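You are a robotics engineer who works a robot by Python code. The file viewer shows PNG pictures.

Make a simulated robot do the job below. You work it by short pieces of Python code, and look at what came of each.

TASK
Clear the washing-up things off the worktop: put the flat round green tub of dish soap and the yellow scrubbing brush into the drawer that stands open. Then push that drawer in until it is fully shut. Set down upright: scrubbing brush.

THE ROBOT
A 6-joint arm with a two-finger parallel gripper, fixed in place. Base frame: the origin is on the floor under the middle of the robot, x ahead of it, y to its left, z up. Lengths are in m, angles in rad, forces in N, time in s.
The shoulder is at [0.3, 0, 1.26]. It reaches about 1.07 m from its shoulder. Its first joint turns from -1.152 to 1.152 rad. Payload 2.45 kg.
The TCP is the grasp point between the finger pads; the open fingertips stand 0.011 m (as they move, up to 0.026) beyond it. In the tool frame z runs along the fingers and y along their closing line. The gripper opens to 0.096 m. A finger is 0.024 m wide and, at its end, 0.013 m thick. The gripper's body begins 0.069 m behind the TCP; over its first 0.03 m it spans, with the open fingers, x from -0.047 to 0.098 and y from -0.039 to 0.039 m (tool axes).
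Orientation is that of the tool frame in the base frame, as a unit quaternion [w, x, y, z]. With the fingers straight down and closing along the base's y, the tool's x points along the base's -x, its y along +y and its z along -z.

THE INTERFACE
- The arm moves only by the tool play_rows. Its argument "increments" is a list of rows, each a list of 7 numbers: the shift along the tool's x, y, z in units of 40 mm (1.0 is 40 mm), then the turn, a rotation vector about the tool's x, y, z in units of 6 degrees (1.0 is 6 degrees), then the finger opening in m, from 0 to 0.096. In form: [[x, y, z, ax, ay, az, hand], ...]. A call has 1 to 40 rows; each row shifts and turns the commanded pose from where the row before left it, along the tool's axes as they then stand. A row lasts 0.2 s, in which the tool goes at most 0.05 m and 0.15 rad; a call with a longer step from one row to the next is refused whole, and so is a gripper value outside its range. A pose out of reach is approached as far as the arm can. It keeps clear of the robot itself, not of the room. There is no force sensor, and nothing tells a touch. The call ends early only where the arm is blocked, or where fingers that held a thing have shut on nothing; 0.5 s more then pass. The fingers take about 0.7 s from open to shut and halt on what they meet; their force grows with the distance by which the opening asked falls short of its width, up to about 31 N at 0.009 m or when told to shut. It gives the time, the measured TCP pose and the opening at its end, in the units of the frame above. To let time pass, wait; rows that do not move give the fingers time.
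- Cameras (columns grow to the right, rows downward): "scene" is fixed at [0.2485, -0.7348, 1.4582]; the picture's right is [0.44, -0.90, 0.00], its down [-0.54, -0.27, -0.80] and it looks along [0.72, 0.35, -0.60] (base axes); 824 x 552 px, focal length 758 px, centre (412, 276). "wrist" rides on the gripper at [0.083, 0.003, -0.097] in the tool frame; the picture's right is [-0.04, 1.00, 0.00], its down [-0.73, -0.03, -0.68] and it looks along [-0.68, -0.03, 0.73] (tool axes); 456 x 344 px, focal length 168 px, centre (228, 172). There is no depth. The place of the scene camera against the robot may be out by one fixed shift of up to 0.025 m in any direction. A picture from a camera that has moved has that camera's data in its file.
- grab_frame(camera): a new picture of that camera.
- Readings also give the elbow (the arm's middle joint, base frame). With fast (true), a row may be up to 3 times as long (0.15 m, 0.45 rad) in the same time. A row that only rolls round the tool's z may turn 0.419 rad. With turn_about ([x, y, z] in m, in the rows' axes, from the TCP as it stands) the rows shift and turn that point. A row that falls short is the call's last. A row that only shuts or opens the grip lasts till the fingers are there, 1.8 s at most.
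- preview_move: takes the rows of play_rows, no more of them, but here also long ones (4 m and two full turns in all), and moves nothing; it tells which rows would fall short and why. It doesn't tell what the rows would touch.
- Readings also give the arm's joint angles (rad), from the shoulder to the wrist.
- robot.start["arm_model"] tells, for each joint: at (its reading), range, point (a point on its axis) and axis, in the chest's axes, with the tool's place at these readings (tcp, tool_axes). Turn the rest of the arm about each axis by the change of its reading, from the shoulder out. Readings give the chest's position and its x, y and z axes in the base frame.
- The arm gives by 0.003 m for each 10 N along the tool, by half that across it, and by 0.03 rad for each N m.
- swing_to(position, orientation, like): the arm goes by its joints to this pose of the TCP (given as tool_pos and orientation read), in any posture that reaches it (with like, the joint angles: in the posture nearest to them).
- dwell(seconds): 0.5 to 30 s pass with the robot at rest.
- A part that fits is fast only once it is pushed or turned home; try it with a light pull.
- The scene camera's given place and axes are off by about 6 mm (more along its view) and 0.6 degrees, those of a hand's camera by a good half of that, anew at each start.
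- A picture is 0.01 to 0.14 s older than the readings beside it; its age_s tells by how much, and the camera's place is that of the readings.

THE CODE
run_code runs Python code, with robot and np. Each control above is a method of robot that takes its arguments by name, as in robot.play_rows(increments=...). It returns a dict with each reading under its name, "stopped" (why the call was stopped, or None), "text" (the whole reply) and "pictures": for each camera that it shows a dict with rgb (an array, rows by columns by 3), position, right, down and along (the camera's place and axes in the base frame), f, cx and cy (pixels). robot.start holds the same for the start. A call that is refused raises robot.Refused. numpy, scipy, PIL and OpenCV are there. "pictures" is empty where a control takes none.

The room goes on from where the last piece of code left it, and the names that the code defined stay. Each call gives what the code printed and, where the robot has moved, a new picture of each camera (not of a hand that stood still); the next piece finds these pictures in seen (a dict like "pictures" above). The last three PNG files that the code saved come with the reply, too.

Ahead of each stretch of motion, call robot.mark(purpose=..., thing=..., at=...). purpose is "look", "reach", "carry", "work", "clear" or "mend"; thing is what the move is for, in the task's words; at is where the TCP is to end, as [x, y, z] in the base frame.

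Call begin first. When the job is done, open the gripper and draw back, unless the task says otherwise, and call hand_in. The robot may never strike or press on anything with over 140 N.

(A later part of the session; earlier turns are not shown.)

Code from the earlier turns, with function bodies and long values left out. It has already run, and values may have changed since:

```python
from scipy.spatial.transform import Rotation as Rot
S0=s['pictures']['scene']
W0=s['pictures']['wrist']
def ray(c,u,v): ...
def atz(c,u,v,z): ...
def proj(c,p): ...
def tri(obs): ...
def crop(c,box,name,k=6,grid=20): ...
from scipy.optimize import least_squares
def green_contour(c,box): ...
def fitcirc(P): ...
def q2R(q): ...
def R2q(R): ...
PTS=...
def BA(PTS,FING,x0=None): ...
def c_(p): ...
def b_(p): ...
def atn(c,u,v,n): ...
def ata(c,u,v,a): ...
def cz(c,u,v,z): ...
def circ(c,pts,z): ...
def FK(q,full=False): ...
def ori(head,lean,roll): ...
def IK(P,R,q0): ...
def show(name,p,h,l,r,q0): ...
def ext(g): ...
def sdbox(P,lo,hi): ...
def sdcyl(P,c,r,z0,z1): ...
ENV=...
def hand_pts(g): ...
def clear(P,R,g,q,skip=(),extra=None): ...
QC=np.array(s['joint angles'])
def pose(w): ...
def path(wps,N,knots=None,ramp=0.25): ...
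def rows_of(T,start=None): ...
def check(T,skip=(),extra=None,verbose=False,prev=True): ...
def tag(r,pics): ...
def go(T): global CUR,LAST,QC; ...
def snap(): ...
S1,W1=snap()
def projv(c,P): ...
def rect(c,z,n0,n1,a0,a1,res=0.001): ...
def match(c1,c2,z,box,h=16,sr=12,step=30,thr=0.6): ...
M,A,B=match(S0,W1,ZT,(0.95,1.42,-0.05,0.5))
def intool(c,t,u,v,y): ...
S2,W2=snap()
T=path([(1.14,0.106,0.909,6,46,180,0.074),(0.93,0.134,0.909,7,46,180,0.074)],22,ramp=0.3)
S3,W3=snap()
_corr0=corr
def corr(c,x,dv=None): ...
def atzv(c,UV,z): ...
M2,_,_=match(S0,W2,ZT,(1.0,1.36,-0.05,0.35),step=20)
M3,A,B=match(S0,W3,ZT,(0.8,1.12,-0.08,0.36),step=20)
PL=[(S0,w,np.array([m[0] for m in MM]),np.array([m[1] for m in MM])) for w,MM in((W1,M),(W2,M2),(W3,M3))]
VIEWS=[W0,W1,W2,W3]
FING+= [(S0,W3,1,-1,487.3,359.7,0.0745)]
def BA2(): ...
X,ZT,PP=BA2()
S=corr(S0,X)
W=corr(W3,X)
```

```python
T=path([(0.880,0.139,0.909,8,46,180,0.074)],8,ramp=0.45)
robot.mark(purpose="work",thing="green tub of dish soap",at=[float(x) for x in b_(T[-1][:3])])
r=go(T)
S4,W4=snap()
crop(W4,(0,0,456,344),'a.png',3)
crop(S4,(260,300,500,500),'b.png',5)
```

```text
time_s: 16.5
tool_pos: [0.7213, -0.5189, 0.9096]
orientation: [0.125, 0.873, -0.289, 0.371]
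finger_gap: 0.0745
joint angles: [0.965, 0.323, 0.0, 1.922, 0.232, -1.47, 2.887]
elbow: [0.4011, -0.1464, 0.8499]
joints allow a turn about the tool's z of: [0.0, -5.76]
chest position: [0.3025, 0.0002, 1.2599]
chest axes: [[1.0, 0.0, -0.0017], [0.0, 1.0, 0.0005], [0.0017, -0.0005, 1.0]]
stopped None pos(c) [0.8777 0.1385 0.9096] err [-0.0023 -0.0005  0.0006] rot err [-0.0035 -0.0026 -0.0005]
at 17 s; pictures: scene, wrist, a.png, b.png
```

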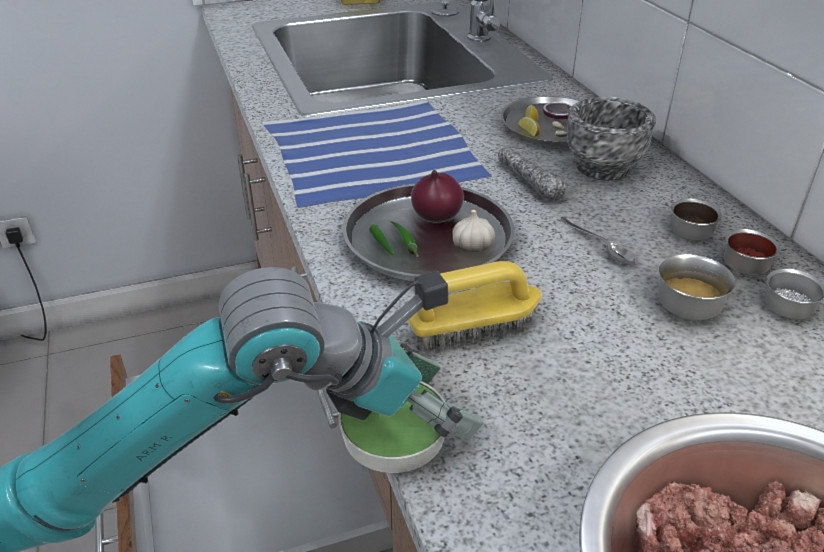

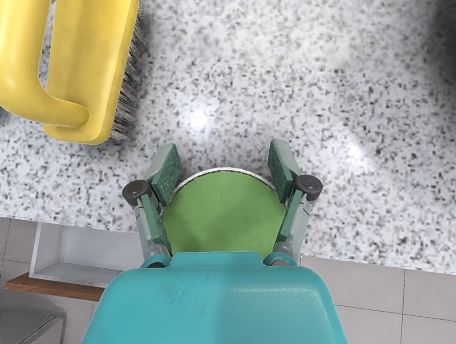

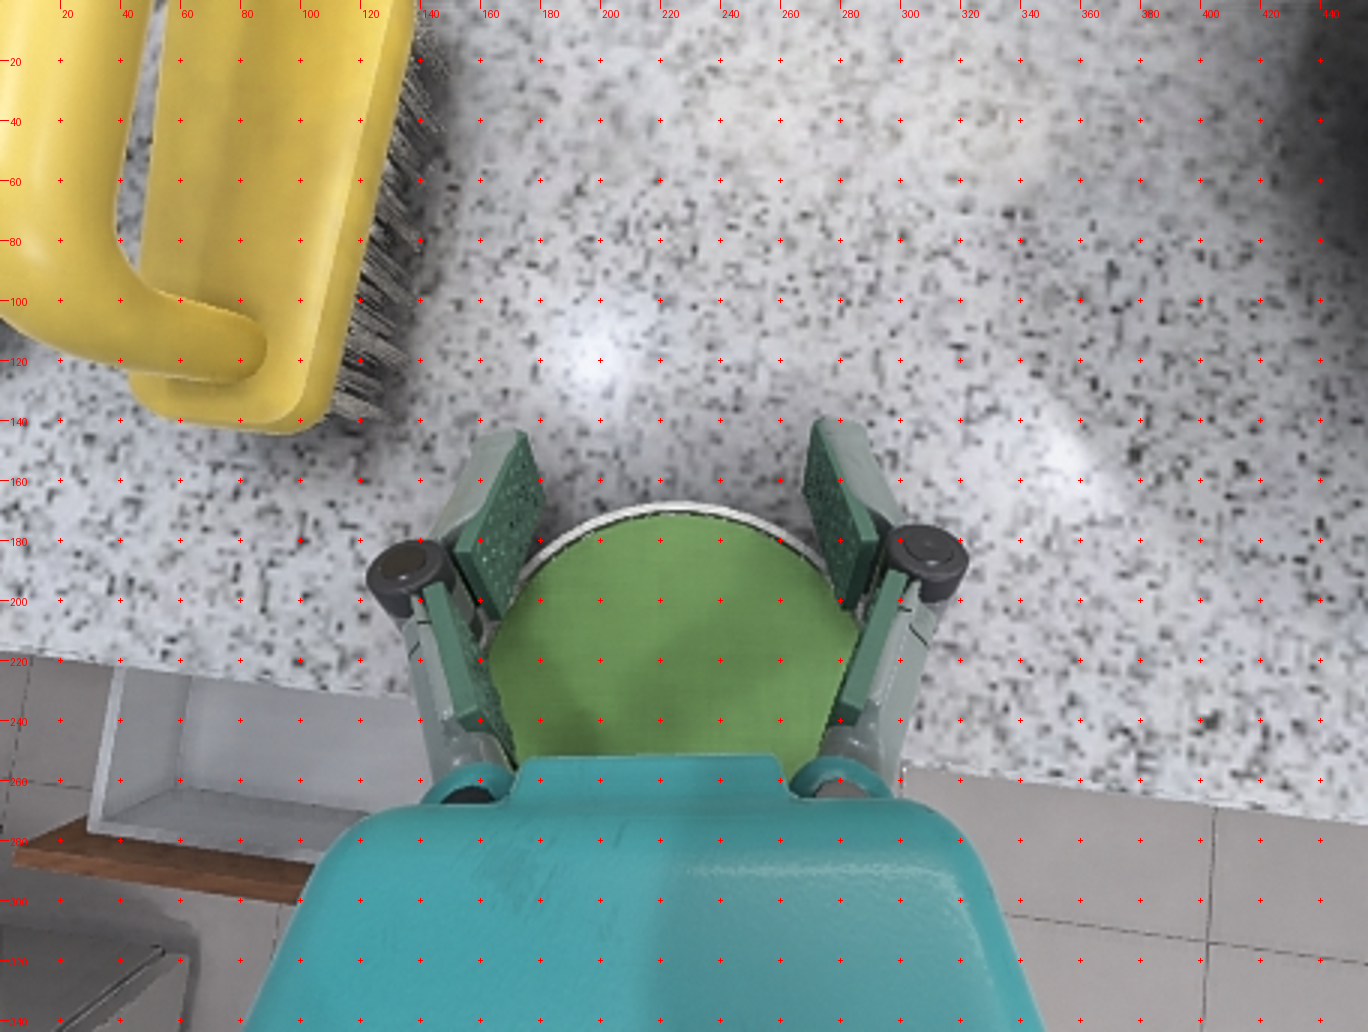

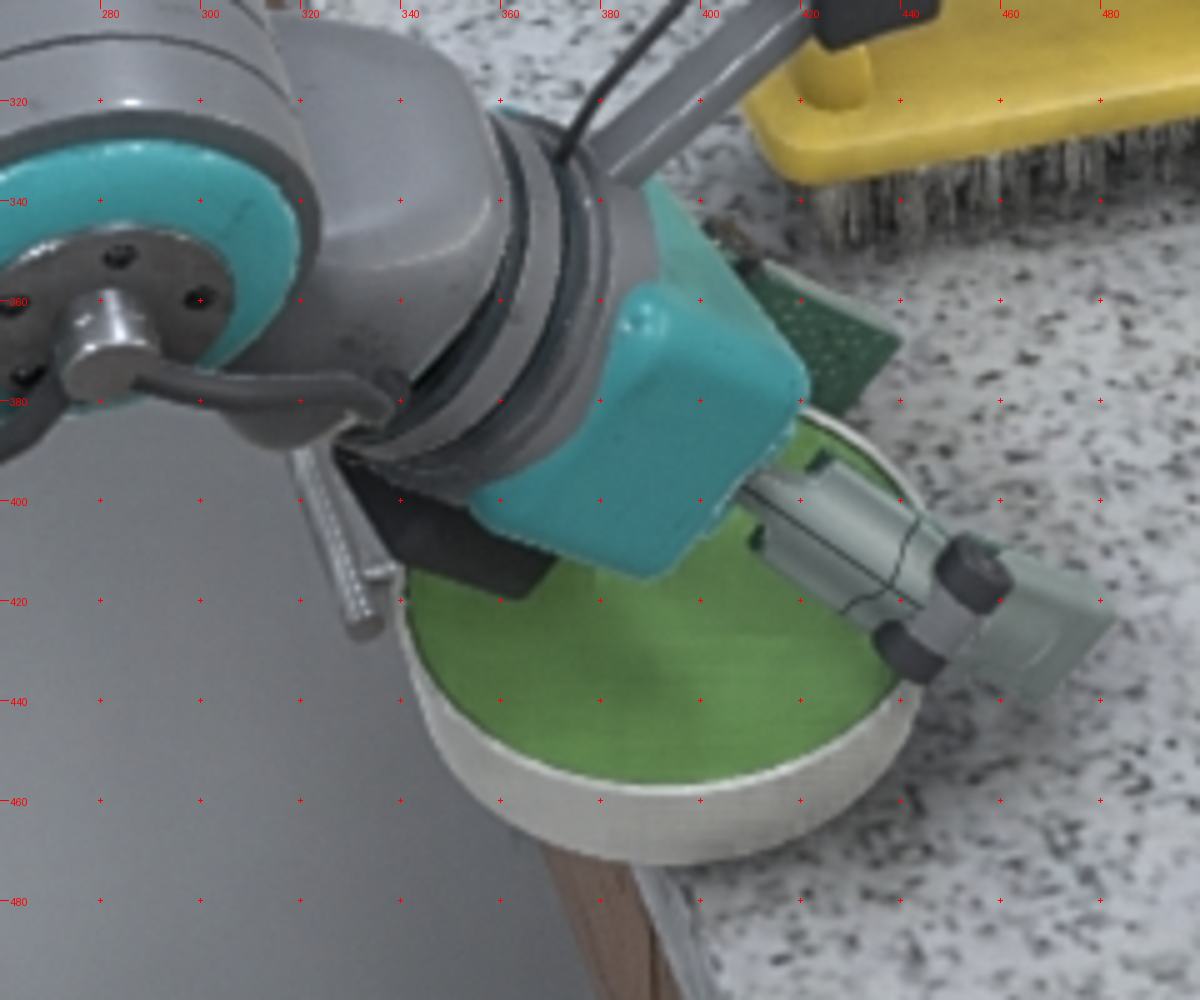

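```python
print('tubS',circ(S,[(339.7,420),(347,440),(365,453.5),(390,458.7),(415,455),(440,439),(425,383),(440,396)],ZT+0.028))
tb=circ(S,[(347,448),(360,463),(375,470.5),(392,473),(420,467.3),(438,451)],ZT);print('bottom',tb)
ENV['tub']=('c',tuple(tb[0]),0.0545,0.88,0.908);ENV['top']=('b',(0.811,-1,0.85),(1.45,1.6,0.88))
T=path([(0.883,0.139,0.93,8,47,180,0.074),(0.862,0.138,0.968,7,54,172,0.074),(0.775,0.135,0.972,2,72,135,0.074),(0.728,0.134,0.925,-3,85,103,0.074),(0.735,0.135,0.894,-5,90,90,0.074)],24,knots=[0,2,4.5,10,15,18],ramp=0.2)
check(T,verbose=True)
```

```text
tubS (array([0.8261, 0.1295]), np.float64(0.053443996729599756), np.float64(0.0004940766342488627))
bottom (array([0.8263, 0.1311]), np.float64(0.04906151518000035), np.float64(0.00021336137147127094))
0 [  0.881   0.139   0.91    8.     46.007 180.      0.074] [ 0.96  0.33  0.    1.91  0.23 -1.47  2.89] err 0.0000
1 [  0.882   0.139   0.914   8.     46.097 180.      0.074] [ 0.96  0.33  0.    1.91  0.23 -1.47  2.89] err 0.0000
2 [  0.883   0.139   0.921   8.     46.407 180.      0.074] [ 0.96  0.34  0.    1.92  0.23 -1.48  2.89] err 0.0000
3 [  0.883   0.139   0.93    8.     46.995 180.      0.074] [ 0.96  0.35  0.    1.93  0.23 -1.49  2.9 ] err 0.0000
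4 [  0.879   0.139   0.945   7.827  48.657 178.6     0.074] [ 0.97  0.35  0.    1.97  0.24 -1.49  2.88] err 0.0000
5 [  0.871   0.138   0.961   7.415  51.492 175.288   0.074] [ 0.97  0.33  0.    2.02  0.25 -1.48  2.83] err 0.0000
6 [  0.861   0.138   0.968   6.935  54.356 171.495   0.074] [ 0.98  0.3   0.    2.06  0.26 -1.44  2.77] err 0.0000
7 [  0.849   0.137   0.969   6.355  57.122 167.002   0.074] [ 0.99  0.25  0.    2.1   0.27 -1.39  2.69] err 0.0000
8 [  0.835   0.137   0.97    5.626  60.052 161.439   0.074] [ 0.99  0.2   0.    2.15  0.28 -1.33  2.59] err 0.0000
9 [  0.819   0.136   0.971   4.794  63.057 155.173   0.074] [ 1.    0.15  0.    2.19  0.28 -1.27  2.48] err 0.0000
10 [  0.804   0.136   0.972   3.902  66.049 148.57    0.074] [ 1.    0.09  0.    2.24  0.29 -1.21  2.37] err 0.0000
11 [  0.789   0.135   0.972   2.995  68.94  141.996   0.074] [ 1.01  0.04  0.    2.27  0.29 -1.14  2.25] err 0.0000
12 [  0.776   0.135   0.972   2.119  71.639 135.819   0.074] [ 1.01 -0.01  0.    2.3   0.29 -1.06  2.14] err 0.0000
13 [  0.766   0.135   0.97    1.252  74.174 129.971   0.074] [ 1.01 -0.06  0.    2.31  0.29 -0.99  2.03] err 0.0000
14 [  0.755   0.135   0.964   0.33   76.668 123.988   0.074] [ 1.01 -0.11  0.    2.32  0.3  -0.9   1.92] err 0.0000
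15 [  0.744   0.134   0.955  -0.61   79.075 118.045   0.074] [ 1.01 -0.16  0.    2.32  0.31 -0.8   1.8 ] err 0.0000
16 [  0.735   0.134   0.944  -1.523  81.344 112.329   0.074] [ 1.01 -0.21  0.    2.3   0.31 -0.7   1.69] err 0.0000
17 [  0.73    0.134   0.933  -2.368  83.424 107.027   0.074] [ 1.   -0.25  0.    2.28  0.32 -0.61  1.58] err 0.0000
18 [  0.728   0.134   0.924  -3.105  85.266 102.322   0.074] [ 1.   -0.27  0.    2.25  0.33 -0.52  1.49] err 0.0000
19 [ 0.728  0.134  0.915 -3.752 86.902 98.131  0.074] [ 0.99 -0.28  0.    2.22  0.33 -0.45  1.4 ] err 0.0000
20 [ 0.73   0.134  0.907 -4.292 88.253 94.629  0.074] [ 0.98 -0.29  0.    2.19  0.33 -0.39  1.34] err 0.0000
21 [ 0.732  0.135  0.9   -4.686 89.23  92.06   0.074] [ 0.97 -0.29  0.    2.17  0.33 -0.34  1.29] err 0.0000
22 [ 0.734  0.135  0.896 -4.922 89.81  90.513  0.074] [ 0.97 -0.28  0.    2.15  0.33 -0.31  1.26] err 0.0000
23 [ 0.735  0.135  0.894 -5.    90.    90.     0.074] [ 0.97 -0.28  0.    2.14  0.33 -0.3   1.25] err 0.0000
max step 0.018 turn 0.121 dq [0.0087 0.0562 0.     0.0526 0.01   0.1    0.1172] 
qmin [ 0.9621 -0.2865  0.      1.9139  0.2308 -1.4913  1.2532] qmax [ 1.0136  0.3475  0.      2.3191  0.3337 -0.3045  2.8977]
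{'top': (0.009, 0), 'cab': (0.039, 0), 'brush': (0.0343, 2), 'tub': (0.001, 0)}
every row is in reach
at 17 s; pictures: scene, wrist
```

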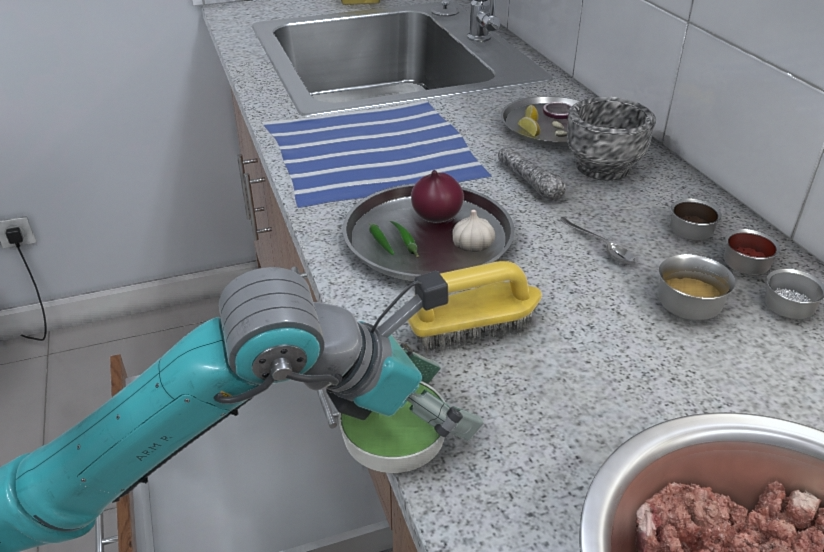

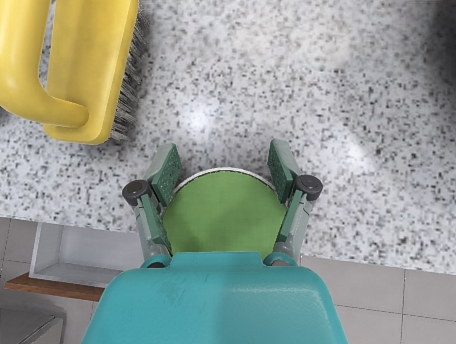

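```python
def series(T,key,extra=None):
    q=QC.copy();o=[]
    for w in T:
        P,R=pose(w);q,e=IK(P,R,q);o.append(clear(P,R,w[6],q,extra=extra)[key])
    return np.array(o)
T=path([(0.883,0.139,0.93,8,47,180,0.074),(0.862,0.138,0.968,7,54,172,0.074),(0.77,0.136,0.976,2,72,135,0.074),(0.726,0.138,0.925,-3,85,103,0.074),(0.738,0.139,0.894,-5,90,90,0.074)],23,knots=[0,2,4.5,10,15,18],ramp=0.2)
d=series(T,'tub');print(d)
if d[5:].min()>0.018:
    robot.mark(purpose="reach",thing="green tub of dish soap",at=[float(x) for x in b_(T[-1][:3])])
    r=go(T)
    S5,W5=snap()
    crop(W5,(0,0,456,344),'a.png',3)
    crop(S5,(240,320,480,520),'b.png',5)
```

```text
[0.0011 0.0034 0.0085 0.0151 0.0228 0.0328 0.0348 0.0331 0.031  0.0282
 0.0252 0.0227 0.0216 0.02   0.0223 0.0257 0.0302 0.0314 0.0295 0.0276
 0.0271 0.0277 0.028 ]
time_s: 22.1
tool_pos: [0.6214, -0.4188, 0.8952]
orientation: [0.664, 0.664, 0.242, 0.244]
finger_gap: 0.0742
joint angles: [0.956, -0.279, 0.0, 2.143, 0.3, -0.305, 1.286]
elbow: [0.2536, 0.0673, 0.8203]
joints allow a turn about the tool's z of: [1.745, -4.189]
chest position: [0.3017, 0.0004, 1.2596]
chest axes: [[1.0, 0.0, -0.0015], [0.0, 1.0, 0.0001], [0.0015, -0.0001, 1.0]]
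stopped None pos(c) [0.7363 0.1394 0.8952] err [-0.0017  0.0004  0.0012] rot err [ 0.0026 -0.0012 -0.0017]
at 22 s; pictures: scene, wrist, a.png, b.png
```

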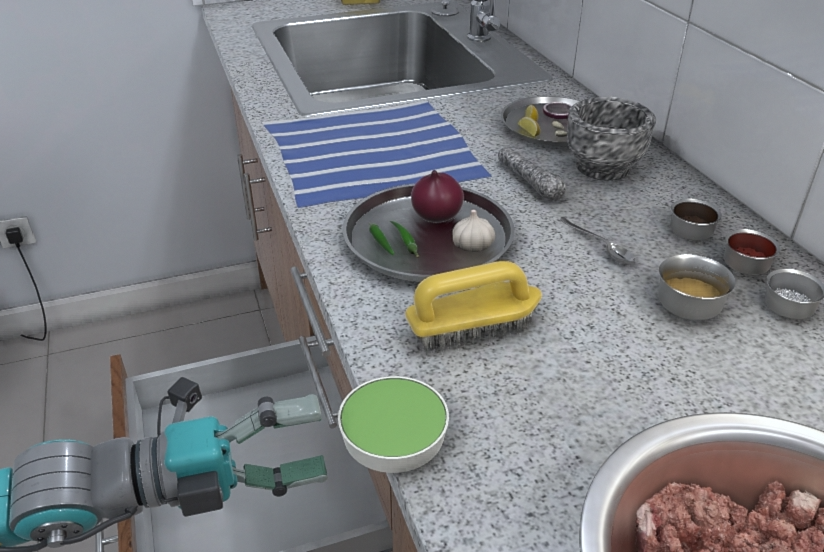

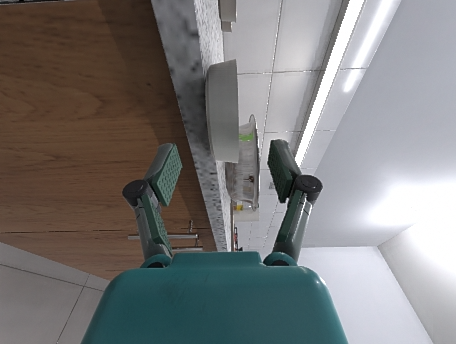

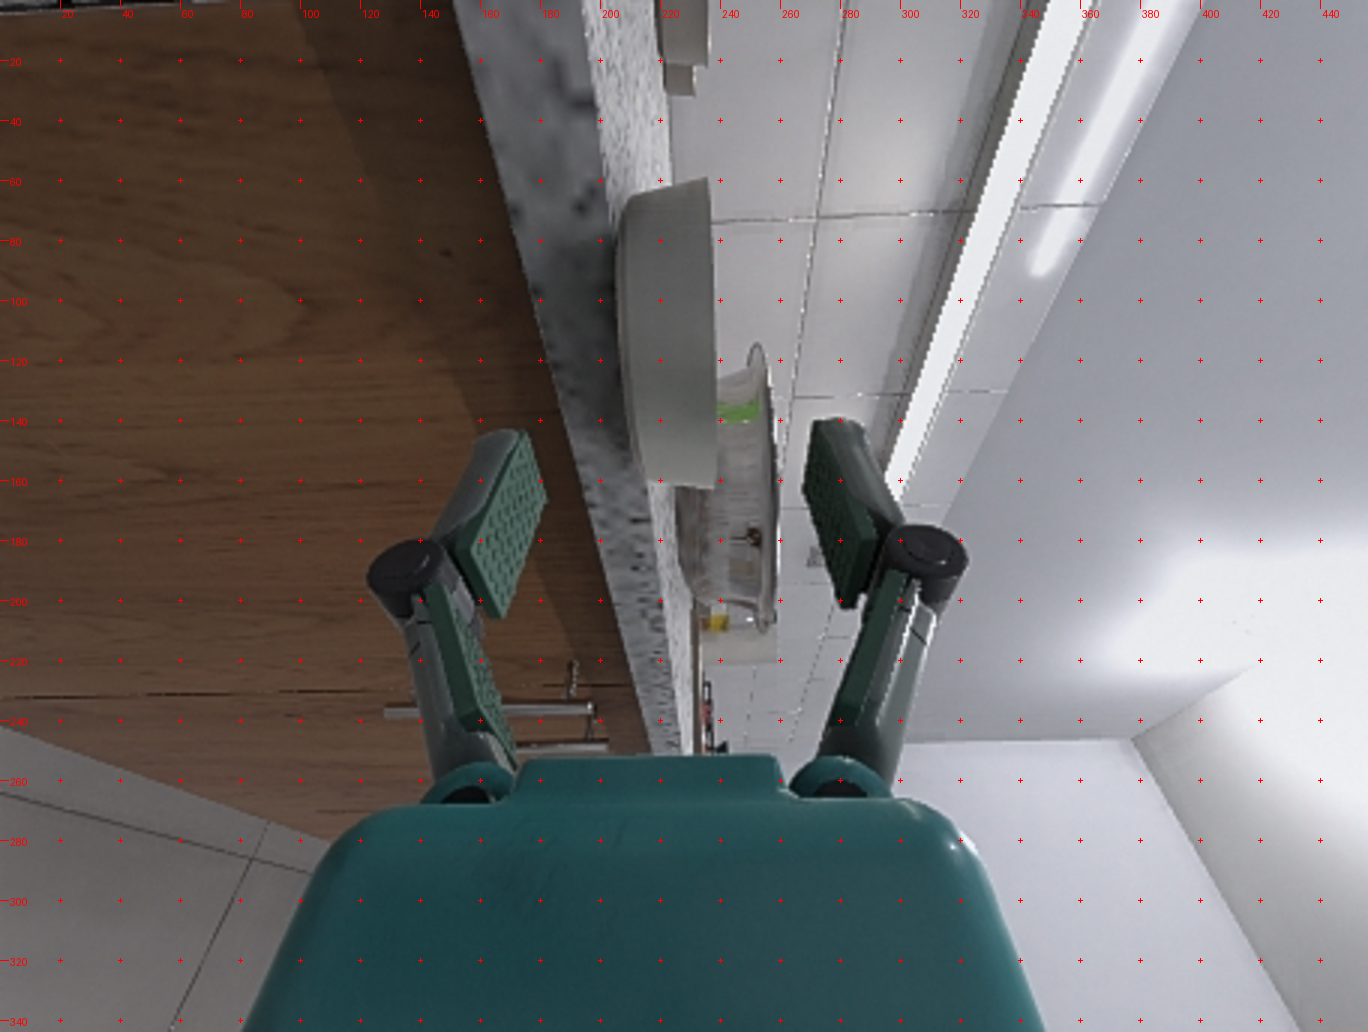

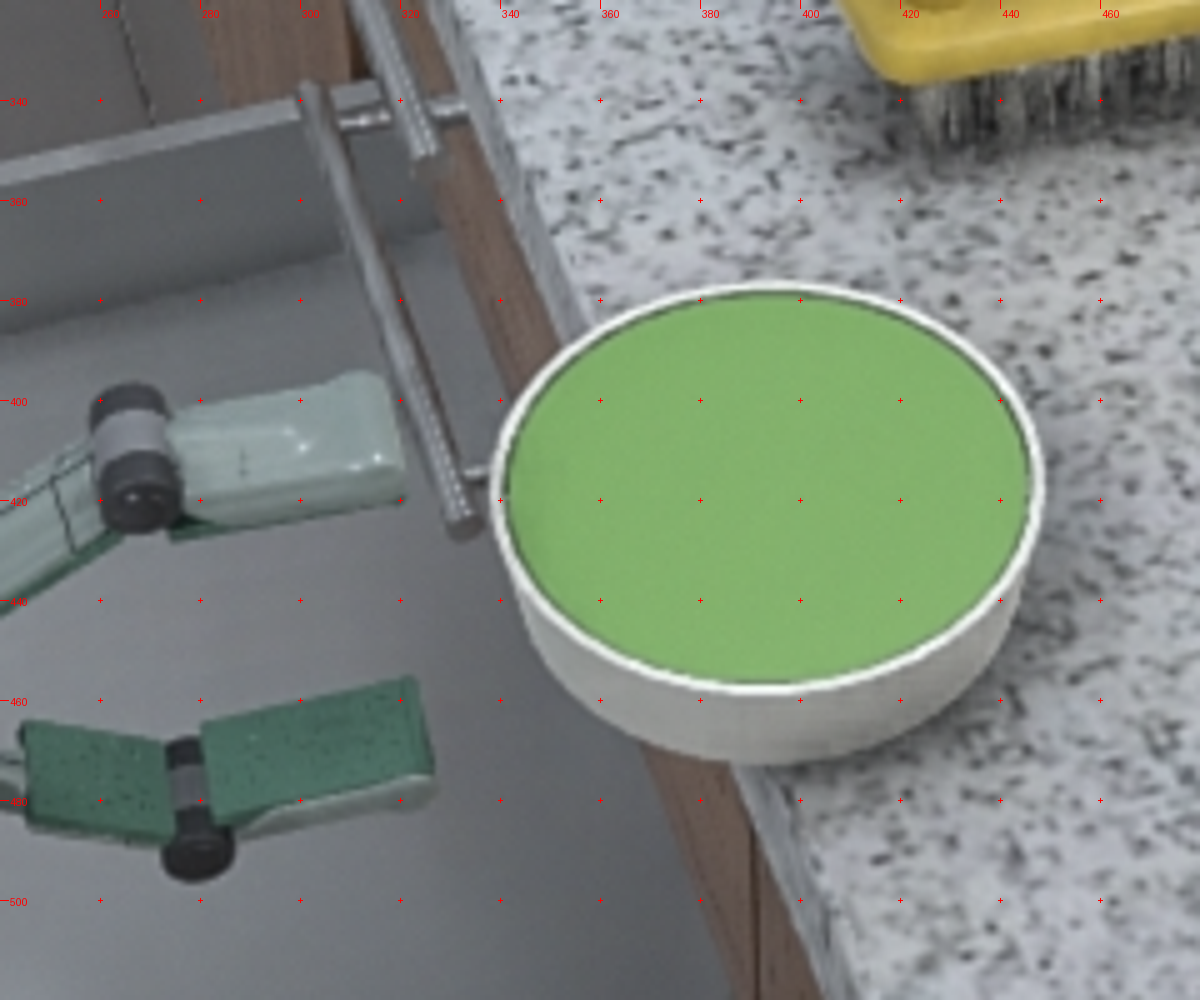

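```python
W=corr(W5,X)
print('lower tip',[cz(S,u,v,0.8945-0.037) for u,v in [(323,455),(326.8,474.5),(280,464.5),(283,483.5)]],'upper',cz(S,321,420.5,0.8945+0.037))
print('edge top',[atn(W,u,v,0.811) for u,v in [(194.3,1),(204,80),(216,180),(226,248)]],'bottom',[atn(W,u,v,0.811) for u,v in [(151,1),(188,145),(216,248)]])
print('tub',circ(S,green_contour(S5,(330,370,455,465)),0.907))
def oncyl(c,u,v,cen,rr):
    o,d=ray(c,u,v);o=c_(o);d=c_(d);m=o[:2]-cen;A=d[:2]@d[:2];B=m@d[:2];C=m@m-rr*rr
    return o+d*(-B-np.sqrt(B*B-A*C))/A
print(oncyl(W,238.7,120,tb[0],0.054),oncyl(W,207,120,tb[0],0.046),oncyl(W,209,120,tb[0],0.0495))
```

```text
lower tip [array([0.7558, 0.147 , 0.8575]), array([0.7534, 0.122 , 0.8575]), array([0.7125, 0.1497, 0.8575]), array([0.7106, 0.1258, 0.8575])] upper [0.7538 0.1249 0.9315]
edge top [array([0.811 , 0.2237, 0.8799]), array([0.811 , 0.1745, 0.8792]), array([0.811 , 0.0348, 0.8768]), array([ 0.811 , -0.2694,  0.8768])] bottom [array([0.811 , 0.2249, 0.851 ]), array([0.811 , 0.1027, 0.8493]), array([ 0.811 , -0.2676,  0.8485])]
tub (array([0.826 , 0.1298]), np.float64(0.05087200423366768), np.float64(0.0001341382450727884))
[0.7772 0.1537 0.9084] [0.7846 0.1506 0.8807] [0.7815 0.1523 0.8829]
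at 22 s; pictures: none, as the robot has not moved
```

```python
T=path([(0.781,0.135,0.894,-5,90,90,0.05)],6,ramp=0.45)
T=np.r_[T,[np.r_[T[-1][:6],0.034]],[np.r_[T[-1][:6],0.014]],[np.r_[T[-1][:6],0.014]]]
robot.mark(purpose="reach",thing="green tub of dish soap",at=[float(x) for x in b_(T[-1][:3])])
r=go(T)
S6,W6=snap()
crop(W6,(100,40,340,270),'a.png',5)
crop(S6,(240,320,480,520),'b.png',5)
```

```text
time_s: 24.8
tool_pos: [0.6487, -0.453, 0.8943]
orientation: [0.663, 0.664, 0.245, 0.242]
finger_gap: 0.0279
joint angles: [0.948, -0.178, 0.0, 2.058, 0.257, -0.319, 1.325]
elbow: [0.2795, 0.0304, 0.8149]
joints allow a turn about the tool's z of: [1.571, -4.363]
chest position: [0.3017, 0.0004, 1.2596]
chest axes: [[1.0, 0.0, -0.0015], [0.0, 1.0, 0.0001], [0.0015, -0.0001, 1.0]]
stopped None pos(c) [0.7797 0.1343 0.8943] err [-0.0013 -0.0007  0.0003] rot err [-0.0032  0.0031  0.0001]
at 25 s; pictures: scene, wrist, a.png, b.png
```

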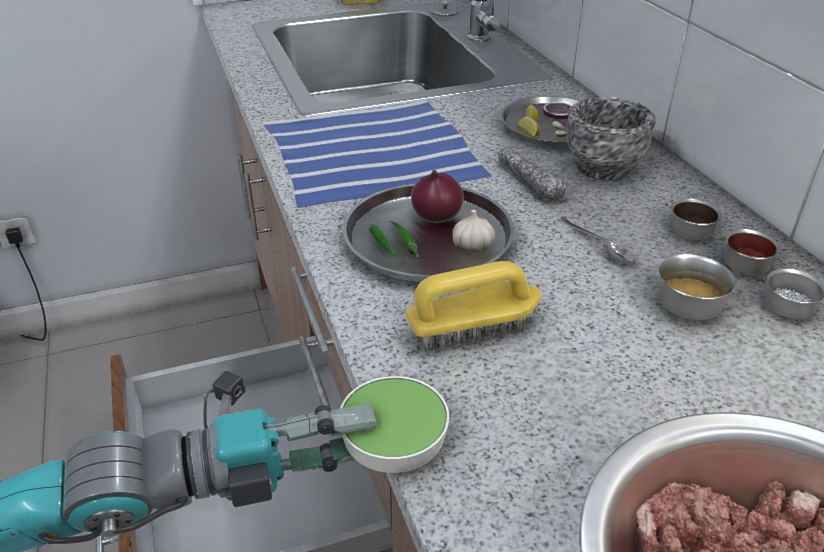

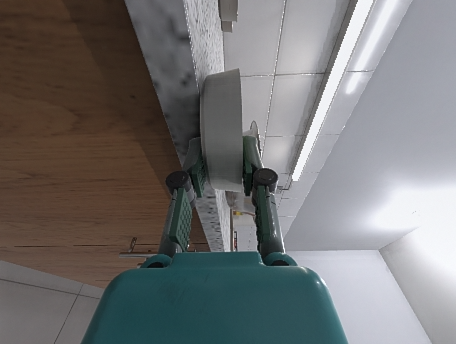

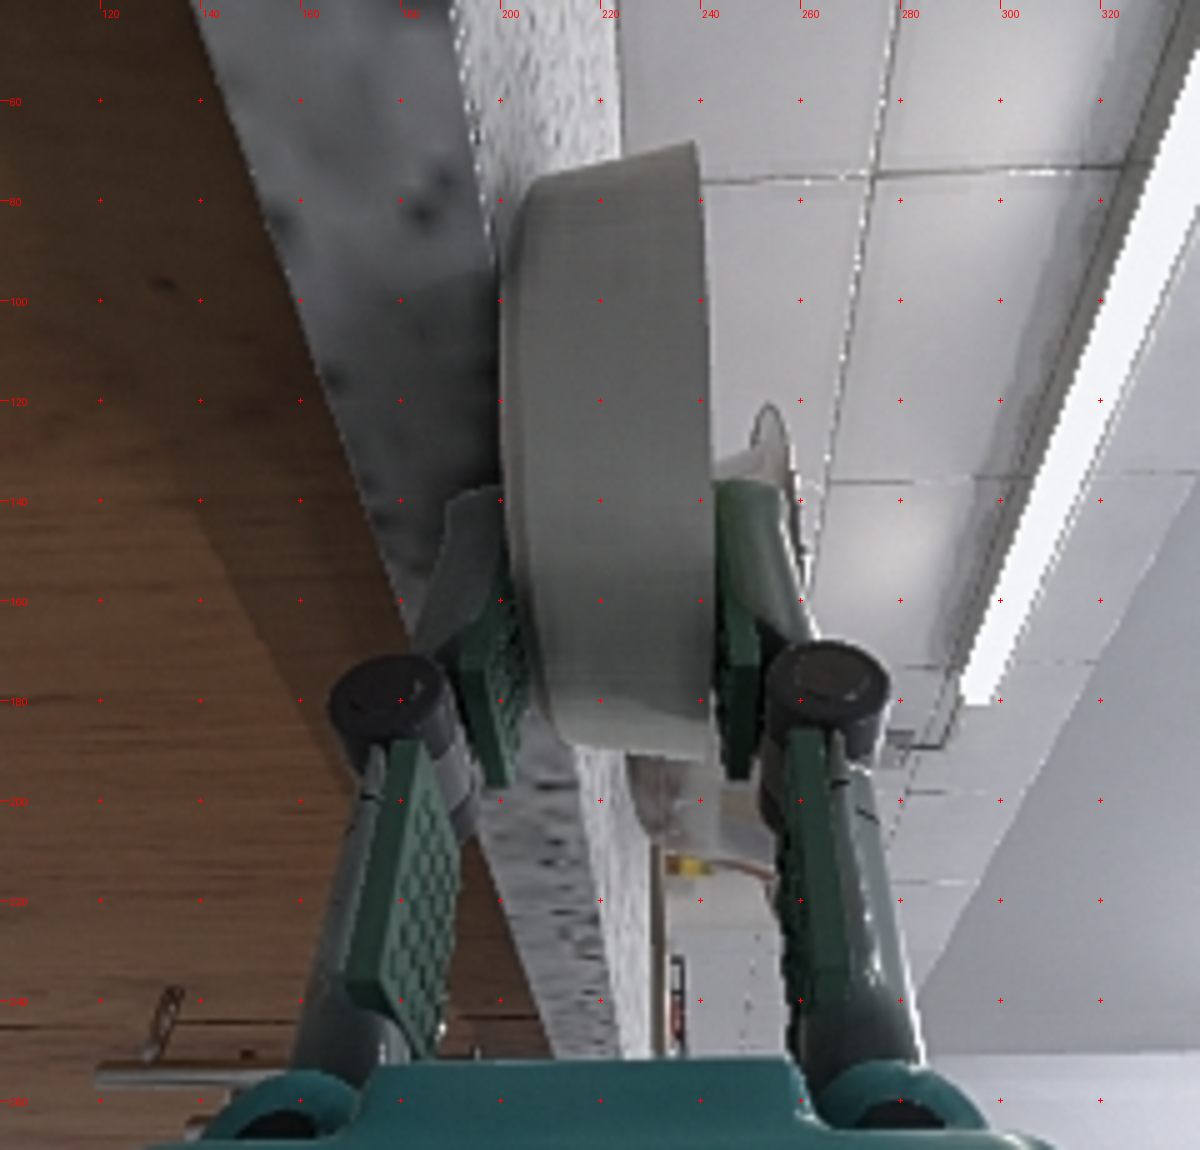

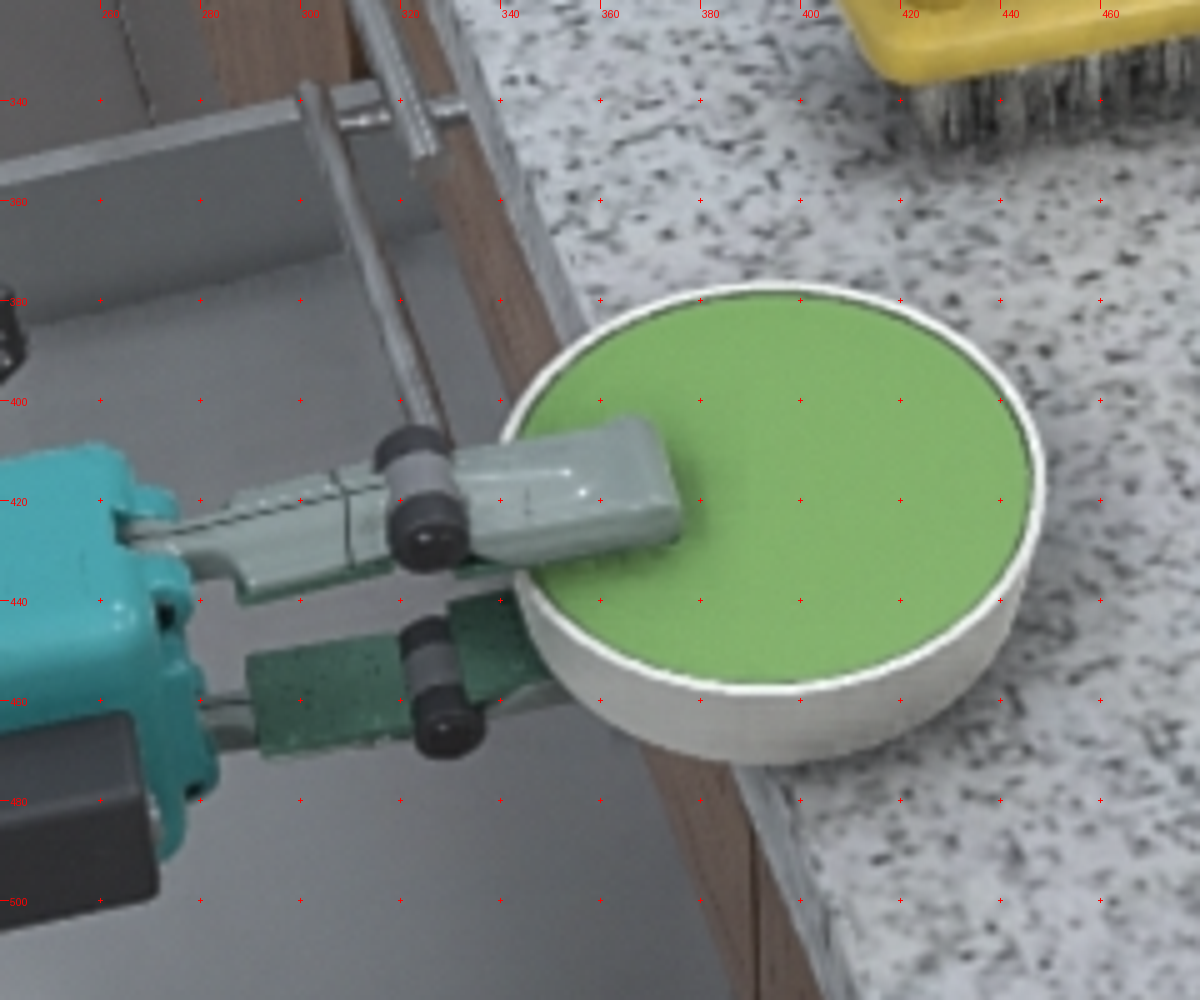

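```python
crop(W4,(0,210,140,310),'a.png',9,grid=10)
def enh(c,box,name,k=6,grid=10):
    I=c['rgb'].astype(float);p=I[box[1]:box[3],box[0]:box[2]];lo,hi=np.percentile(p,[1,99])
    crop(np.clip((I-lo)/(hi-lo)*255,0,255).astype(np.uint8),box,name,k,grid)
enh(S0,(105,335,335,425),'b.png',6)
W=corr(W4,X)
for n,a,b in [('inner top',(133,381.5),(33.5,273)),('outer top',(125.5,378),(28.7,277)),('floor',(142,409.5),(57,261)),('front o',(110,356.3),(4.5,288)),('front i',(120.6,354.2),(5,281.5))]:
    p,e=tri([(S,*a),(W,*b)]);print(n,c_(p),e)
for n in('h1end','h2end','d1p1'):print(n,c_(PP[n]))
```

```text
inner top [0.5319 0.6899 0.5306] [array([-0. ,  0.2]), array([-0.1,  0. ])]
outer top [0.5206 0.6994 0.5336] [array([0. , 0.3]), array([-0.3,  0. ])]
floor [0.5316 0.6969 0.4553] [array([-0.1, -0.2]), array([ 0.2, -0.1])]
front o [0.5026 0.7308 0.5625] [array([0. , 0.4]), array([-0.4,  0. ])]
front i [0.52   0.7323 0.5618] [array([-0.1, -0. ]), array([ 0.1, -0. ])]
h1end [0.813  0.5807 0.778 ]
h2end [0.8138 0.5812 0.6382]
d1p1 [0.8546 1.114  0.6424]
at 25 s; pictures: a.png, b.png
```

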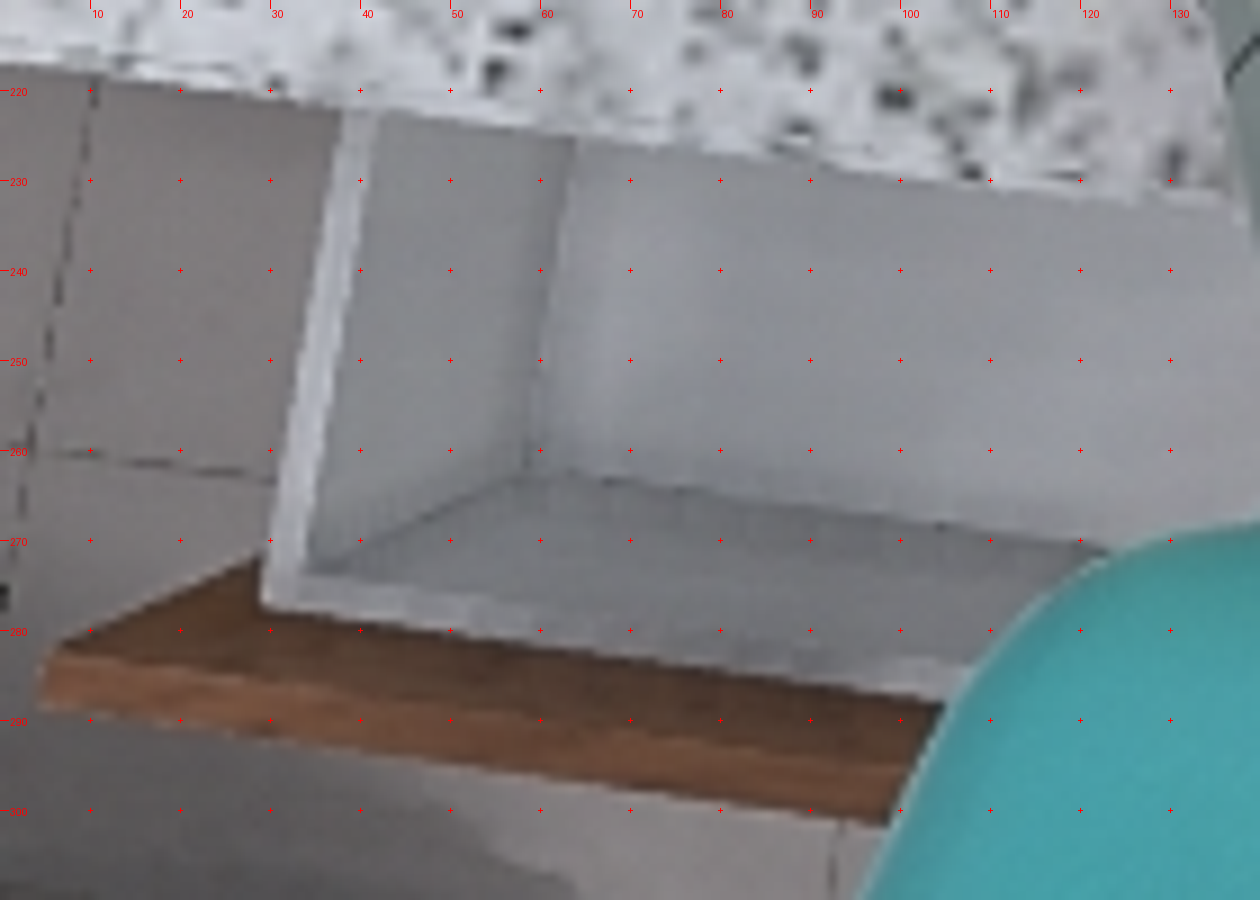

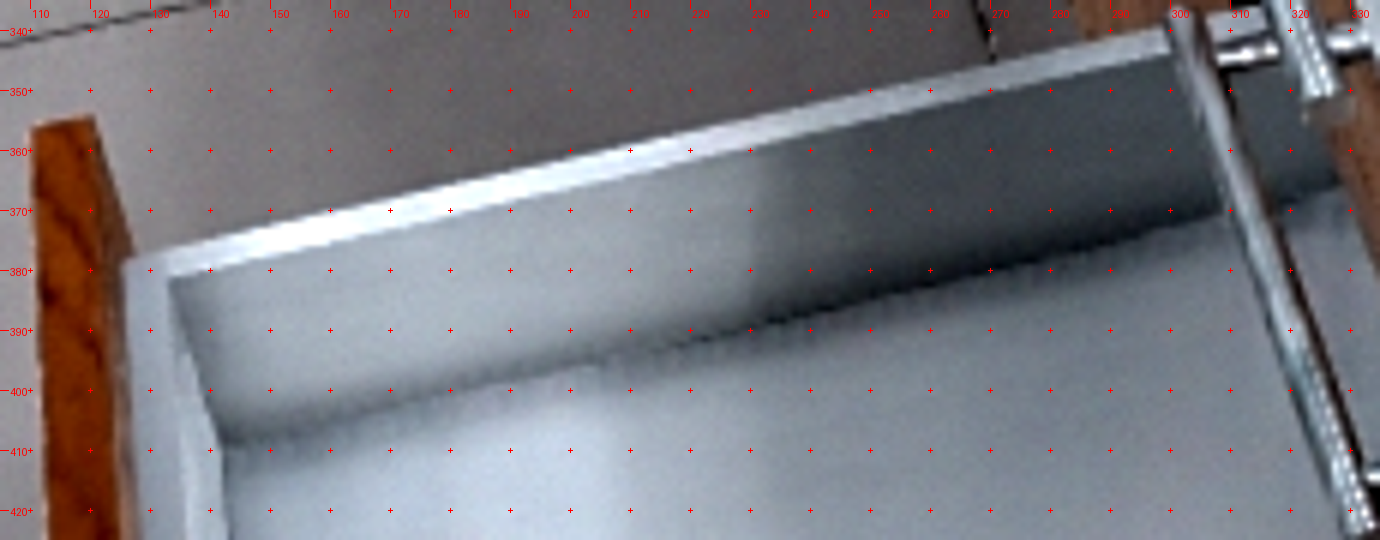

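```python
p,e=tri([(S,142,409),(W,58.4,262)]);print(c_(p),e)
an=np.linspace(0,2*np.pi,24,endpoint=False)
TUB=np.r_[np.c_[0.0545*np.sin(an),np.full(24,0.014),0.046+0.0545*np.cos(an),np.zeros(24)],np.c_[0.048*np.sin(an),np.full(24,-0.014),0.046+0.048*np.cos(an),np.zeros(24)]]
ENV['floor']=('b',(0.52,0.263,0.45),(1.0,0.698,0.462))
g=0.014
T=path([(0.772,0.137,0.912,-5,90,90,g),(0.695,0.20,0.905,2,86,90,g),(0.675,0.33,0.76,14,68,90,g),(0.683,0.38,0.63,19,58,90,g),(0.705,0.392,0.555,20,57,90,g)],28,knots=[0,1.8,5.5,11,15,18],ramp=0.2)
check(T,skip=('tub',),extra=TUB,verbose=True)
print(series(T,'top',TUB))
T2=np.r_[T,[[0.71,0.394,0.523,20,57,90,g]],[[0.69,0.386,0.521,20,53,90,g]],[[0.675,0.38,0.54,20,50,90,g]]]
check(T2,skip=('tub',))
```

```text
[0.5335 0.6848 0.4652] [array([0.3, 0.9]), array([-0.7,  0.2])]
0 [ 0.781  0.135  0.895 -5.    90.    90.     0.014] [ 0.94 -0.18  0.    2.06  0.24 -0.32  1.34] err 0.0000
1 [ 0.78   0.135  0.9   -5.    90.    90.     0.014] [ 0.94 -0.18  0.    2.07  0.23 -0.33  1.35] err 0.0000
2 [ 0.778  0.136  0.906 -5.    90.    90.     0.014] [ 0.94 -0.18  0.    2.09  0.22 -0.34  1.36] err 0.0000
3 [ 0.774  0.136  0.911 -5.    90.    90.     0.014] [ 0.94 -0.19  0.    2.11  0.21 -0.36  1.37] err 0.0000
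4 [ 0.767  0.139  0.912 -4.822 89.917 90.     0.014] [ 0.94 -0.2   0.    2.12  0.21 -0.36  1.37] err 0.0000
5 [ 0.751  0.148  0.911 -3.82  89.435 90.     0.014] [ 0.93 -0.24  0.    2.16  0.23 -0.37  1.35] err 0.0000
6 [ 0.731  0.162  0.91  -2.221 88.616 90.     0.014] [ 0.91 -0.29  0.    2.2   0.26 -0.38  1.33] err 0.0000
7 [ 0.711  0.178  0.908 -0.353 87.569 90.     0.014] [ 0.89 -0.34  0.    2.25  0.28 -0.39  1.31] err 0.0000
8 [ 0.697  0.195  0.906  1.454 86.406 90.     0.014] [ 0.86 -0.37  0.    2.28  0.27 -0.41  1.31] err 0.0000
9 [ 0.692  0.21   0.902  3.036 85.059 90.     0.014] [ 0.83 -0.39  0.    2.29  0.24 -0.43  1.34] err 0.0000
10 [ 0.688  0.228  0.89   4.729 83.09  90.     0.014] [ 0.78 -0.4   0.    2.28  0.2  -0.44  1.38] err 0.0000
11 [ 0.684  0.247  0.872  6.508 80.629 90.     0.014] [ 0.73 -0.41  0.    2.27  0.15 -0.46  1.43] err 0.0000
12 [ 0.681  0.267  0.85   8.306 77.859 90.     0.014] [ 0.68 -0.41  0.    2.24  0.09 -0.47  1.48] err 0.0000
13 [ 0.678  0.287  0.826 10.058 74.961 90.     0.014] [ 0.63 -0.41  0.    2.2   0.04 -0.49  1.53] err 0.0000
14 [ 0.676  0.305  0.8   11.698 72.117 90.     0.014] [ 0.58 -0.4   0.    2.16  0.01 -0.5   1.56] err 0.0000
15 [ 0.675  0.321  0.775 13.161 69.508 90.     0.014] [ 0.54 -0.39  0.    2.11 -0.02 -0.51  1.59] err 0.0000
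16 [ 0.675  0.334  0.752 14.4   67.265 90.     0.014] [ 0.51 -0.37  0.    2.07 -0.04 -0.52  1.61] err 0.0000
17 [ 0.676  0.346  0.728 15.575 64.943 90.     0.014] [ 0.48 -0.36  0.    2.02 -0.04 -0.53  1.62] err 0.0000
18 [ 0.677  0.357  0.703 16.691 62.597 90.     0.014] [ 0.46 -0.34  0.    1.96 -0.05 -0.53  1.62] err 0.0000
19 [ 0.679  0.366  0.677 17.679 60.485 90.     0.014] [ 0.45 -0.31  0.    1.89 -0.05 -0.52  1.62] err 0.0000
20 [ 0.681  0.374  0.652 18.473 58.865 90.     0.014] [ 0.43 -0.29  0.    1.83 -0.05 -0.51  1.62] err 0.0000
21 [ 0.683  0.38   0.63  19.006 57.994 90.     0.014] [ 0.42 -0.27  0.    1.76 -0.05 -0.48  1.63] err 0.0000
22 [ 0.687  0.384  0.609 19.378 57.598 90.     0.014] [ 0.42 -0.25  0.    1.7  -0.05 -0.44  1.63] err 0.0000
23 [ 0.691  0.388  0.591 19.684 57.295 90.     0.014] [ 0.42 -0.23  0.    1.63 -0.04 -0.4   1.62] err 0.0000
24 [ 0.697  0.39   0.575 19.882 57.108 90.     0.014] [ 0.42 -0.2   0.    1.57 -0.04 -0.37  1.61] err 0.0000
25 [ 0.701  0.392  0.564 19.974 57.024 90.     0.014] [ 0.42 -0.19  0.    1.53 -0.03 -0.35  1.61] err 0.0000
26 [ 0.704  0.392  0.557 19.998 57.002 90.     0.014] [ 0.42 -0.17  0.    1.5  -0.02 -0.33  1.6 ] err 0.0000
27 [ 0.705  0.392  0.555 20.    57.    90.     0.014] [ 0.42 -0.17  0.    1.49 -0.02 -0.32  1.6 ] err 0.0000
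max step 0.032 turn 0.059 dq [0.0532 0.0498 0.     0.0664 0.0526 0.0385 0.0494] 
qmin [ 0.4161 -0.4085  0.      1.4886 -0.0474 -0.5291  1.3091] qmax [ 0.941  -0.1702  0.      2.2863  0.2772 -0.3178  1.6264]
{'top': (0.0015, 0), 'cab': (0.0315, 0), 'h1': (0.051, 15), 'h2': (0.0368, 19), 'front': (0.0424, 27), 'wf': (0.063, 27), 'wn': (0.0526, 27), 'floor': (0.0301, 27), 'brush': (0.0567, 0)}
every row is in reach
[0.0015 0.0037 0.0084 0.0151 0.0177 0.0162 0.0136 0.0121 0.0216 0.0268
 0.0252 0.0265 0.0308 0.0492 0.0755 0.1018 0.125  0.1485 0.1723 0.1889
 0.1994 0.2115 0.2236 0.2345 0.2438 0.2506 0.2543 0.2556]
max step 0.032 turn 0.070 dq [0.0532 0.0498 0.     0.1258 0.0526 0.1234 0.0494] 
qmin [ 0.4161 -0.4085  0.      1.3628 -0.0474 -0.5291  1.3091] qmax [ 0.941  -0.1289  0.      2.2863  0.2772 -0.2391  1.6264]
{'top': (0.0031, 0), 'cab': (0.0492, 0), 'front': (0.0179, 28), 'wf': (0.0362, 29), 'wn': (0.0353, 29), 'floor': (0.0274, 29)}
every row is in reach
at 25 s; pictures: scene, wrist
```

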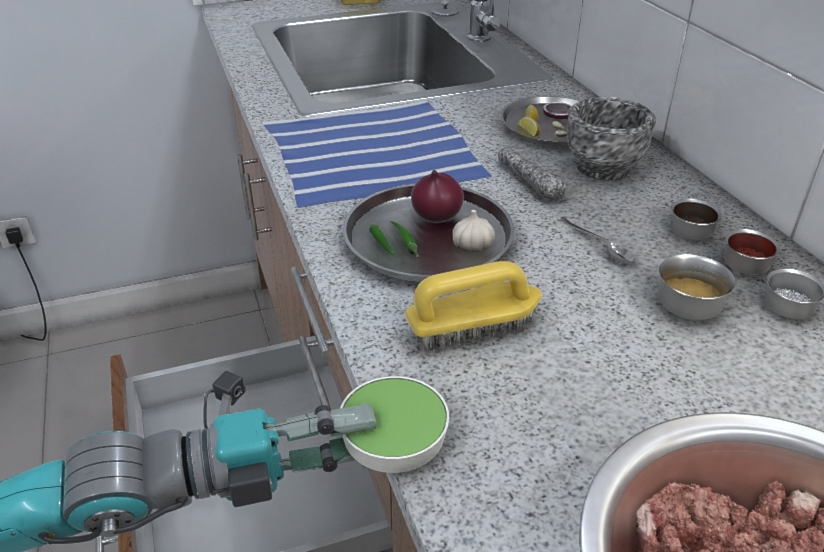

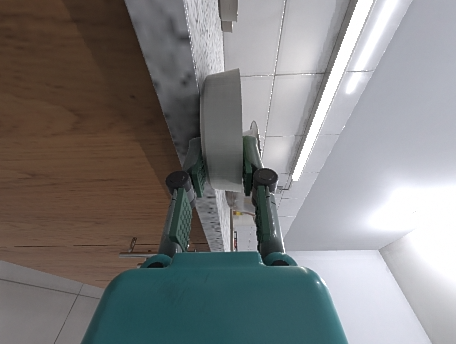

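```python
T=path([(0.772,0.137,0.915,-5,90,90,g),(0.695,0.20,0.909,2,87,90,g),(0.678,0.33,0.76,14,68,90,g),(0.69,0.385,0.63,19,57,90,g),(0.724,0.40,0.556,20,55,90,g)],28,knots=[0,1.8,5.5,11,15,18],ramp=0.2)
check(T,skip=('tub',),extra=TUB,prev=False)
assert series(T,'h2',TUB).min()>0.022
robot.mark(purpose="carry",thing="green tub of dish soap",at=[float(x) for x in b_((0.73,0.402,0.527))])
r=go(T)
S7,W7=snap()
enh(W7,(0,0,456,344),'a.png',3,20)
crop(S7,(100,320,400,552),'b.png',4)
```

```text
max step 0.032 turn 0.063 dq [0.0518 0.0508 0.     0.0684 0.0529 0.0285 0.0494] 
qmin [ 0.4102 -0.4055  0.      1.4627 -0.0556 -0.5404  1.3032] qmax [ 0.941  -0.1212  0.      2.2857  0.2838 -0.3184  1.6371]
{'top': (0.0017, 0), 'cab': (0.0317, 0), 'h1': (0.0486, 15), 'h2': (0.0323, 19), 'front': (0.0594, 27), 'wn': (0.0615, 27), 'floor': (0.0286, 27), 'brush': (0.0567, 0)}
time_s: 30.8
tool_pos: [0.7951, -0.2242, 0.5548]
orientation: [0.389, 0.747, 0.477, 0.25]
finger_gap: 0.0279
joint angles: [0.424, -0.124, 0.0, 1.466, -0.016, -0.38, 1.592]
elbow: [0.2873, 0.0095, 0.8112]
joints allow a turn about the tool's z of: [1.396, -4.538]
chest position: [0.3019, 0.0004, 1.2595]
chest axes: [[1.0, 0.0, -0.0017], [0.0, 1.0, 0.0001], [0.0017, -0.0001, 1.0]]
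stopped None pos(c) [0.7229 0.3999 0.5548] err [-0.0011 -0.0001 -0.0012] rot err [ 0.0029 -0.0009 -0.0019]
at 31 s; pictures: scene, wrist, a.png, b.png
```

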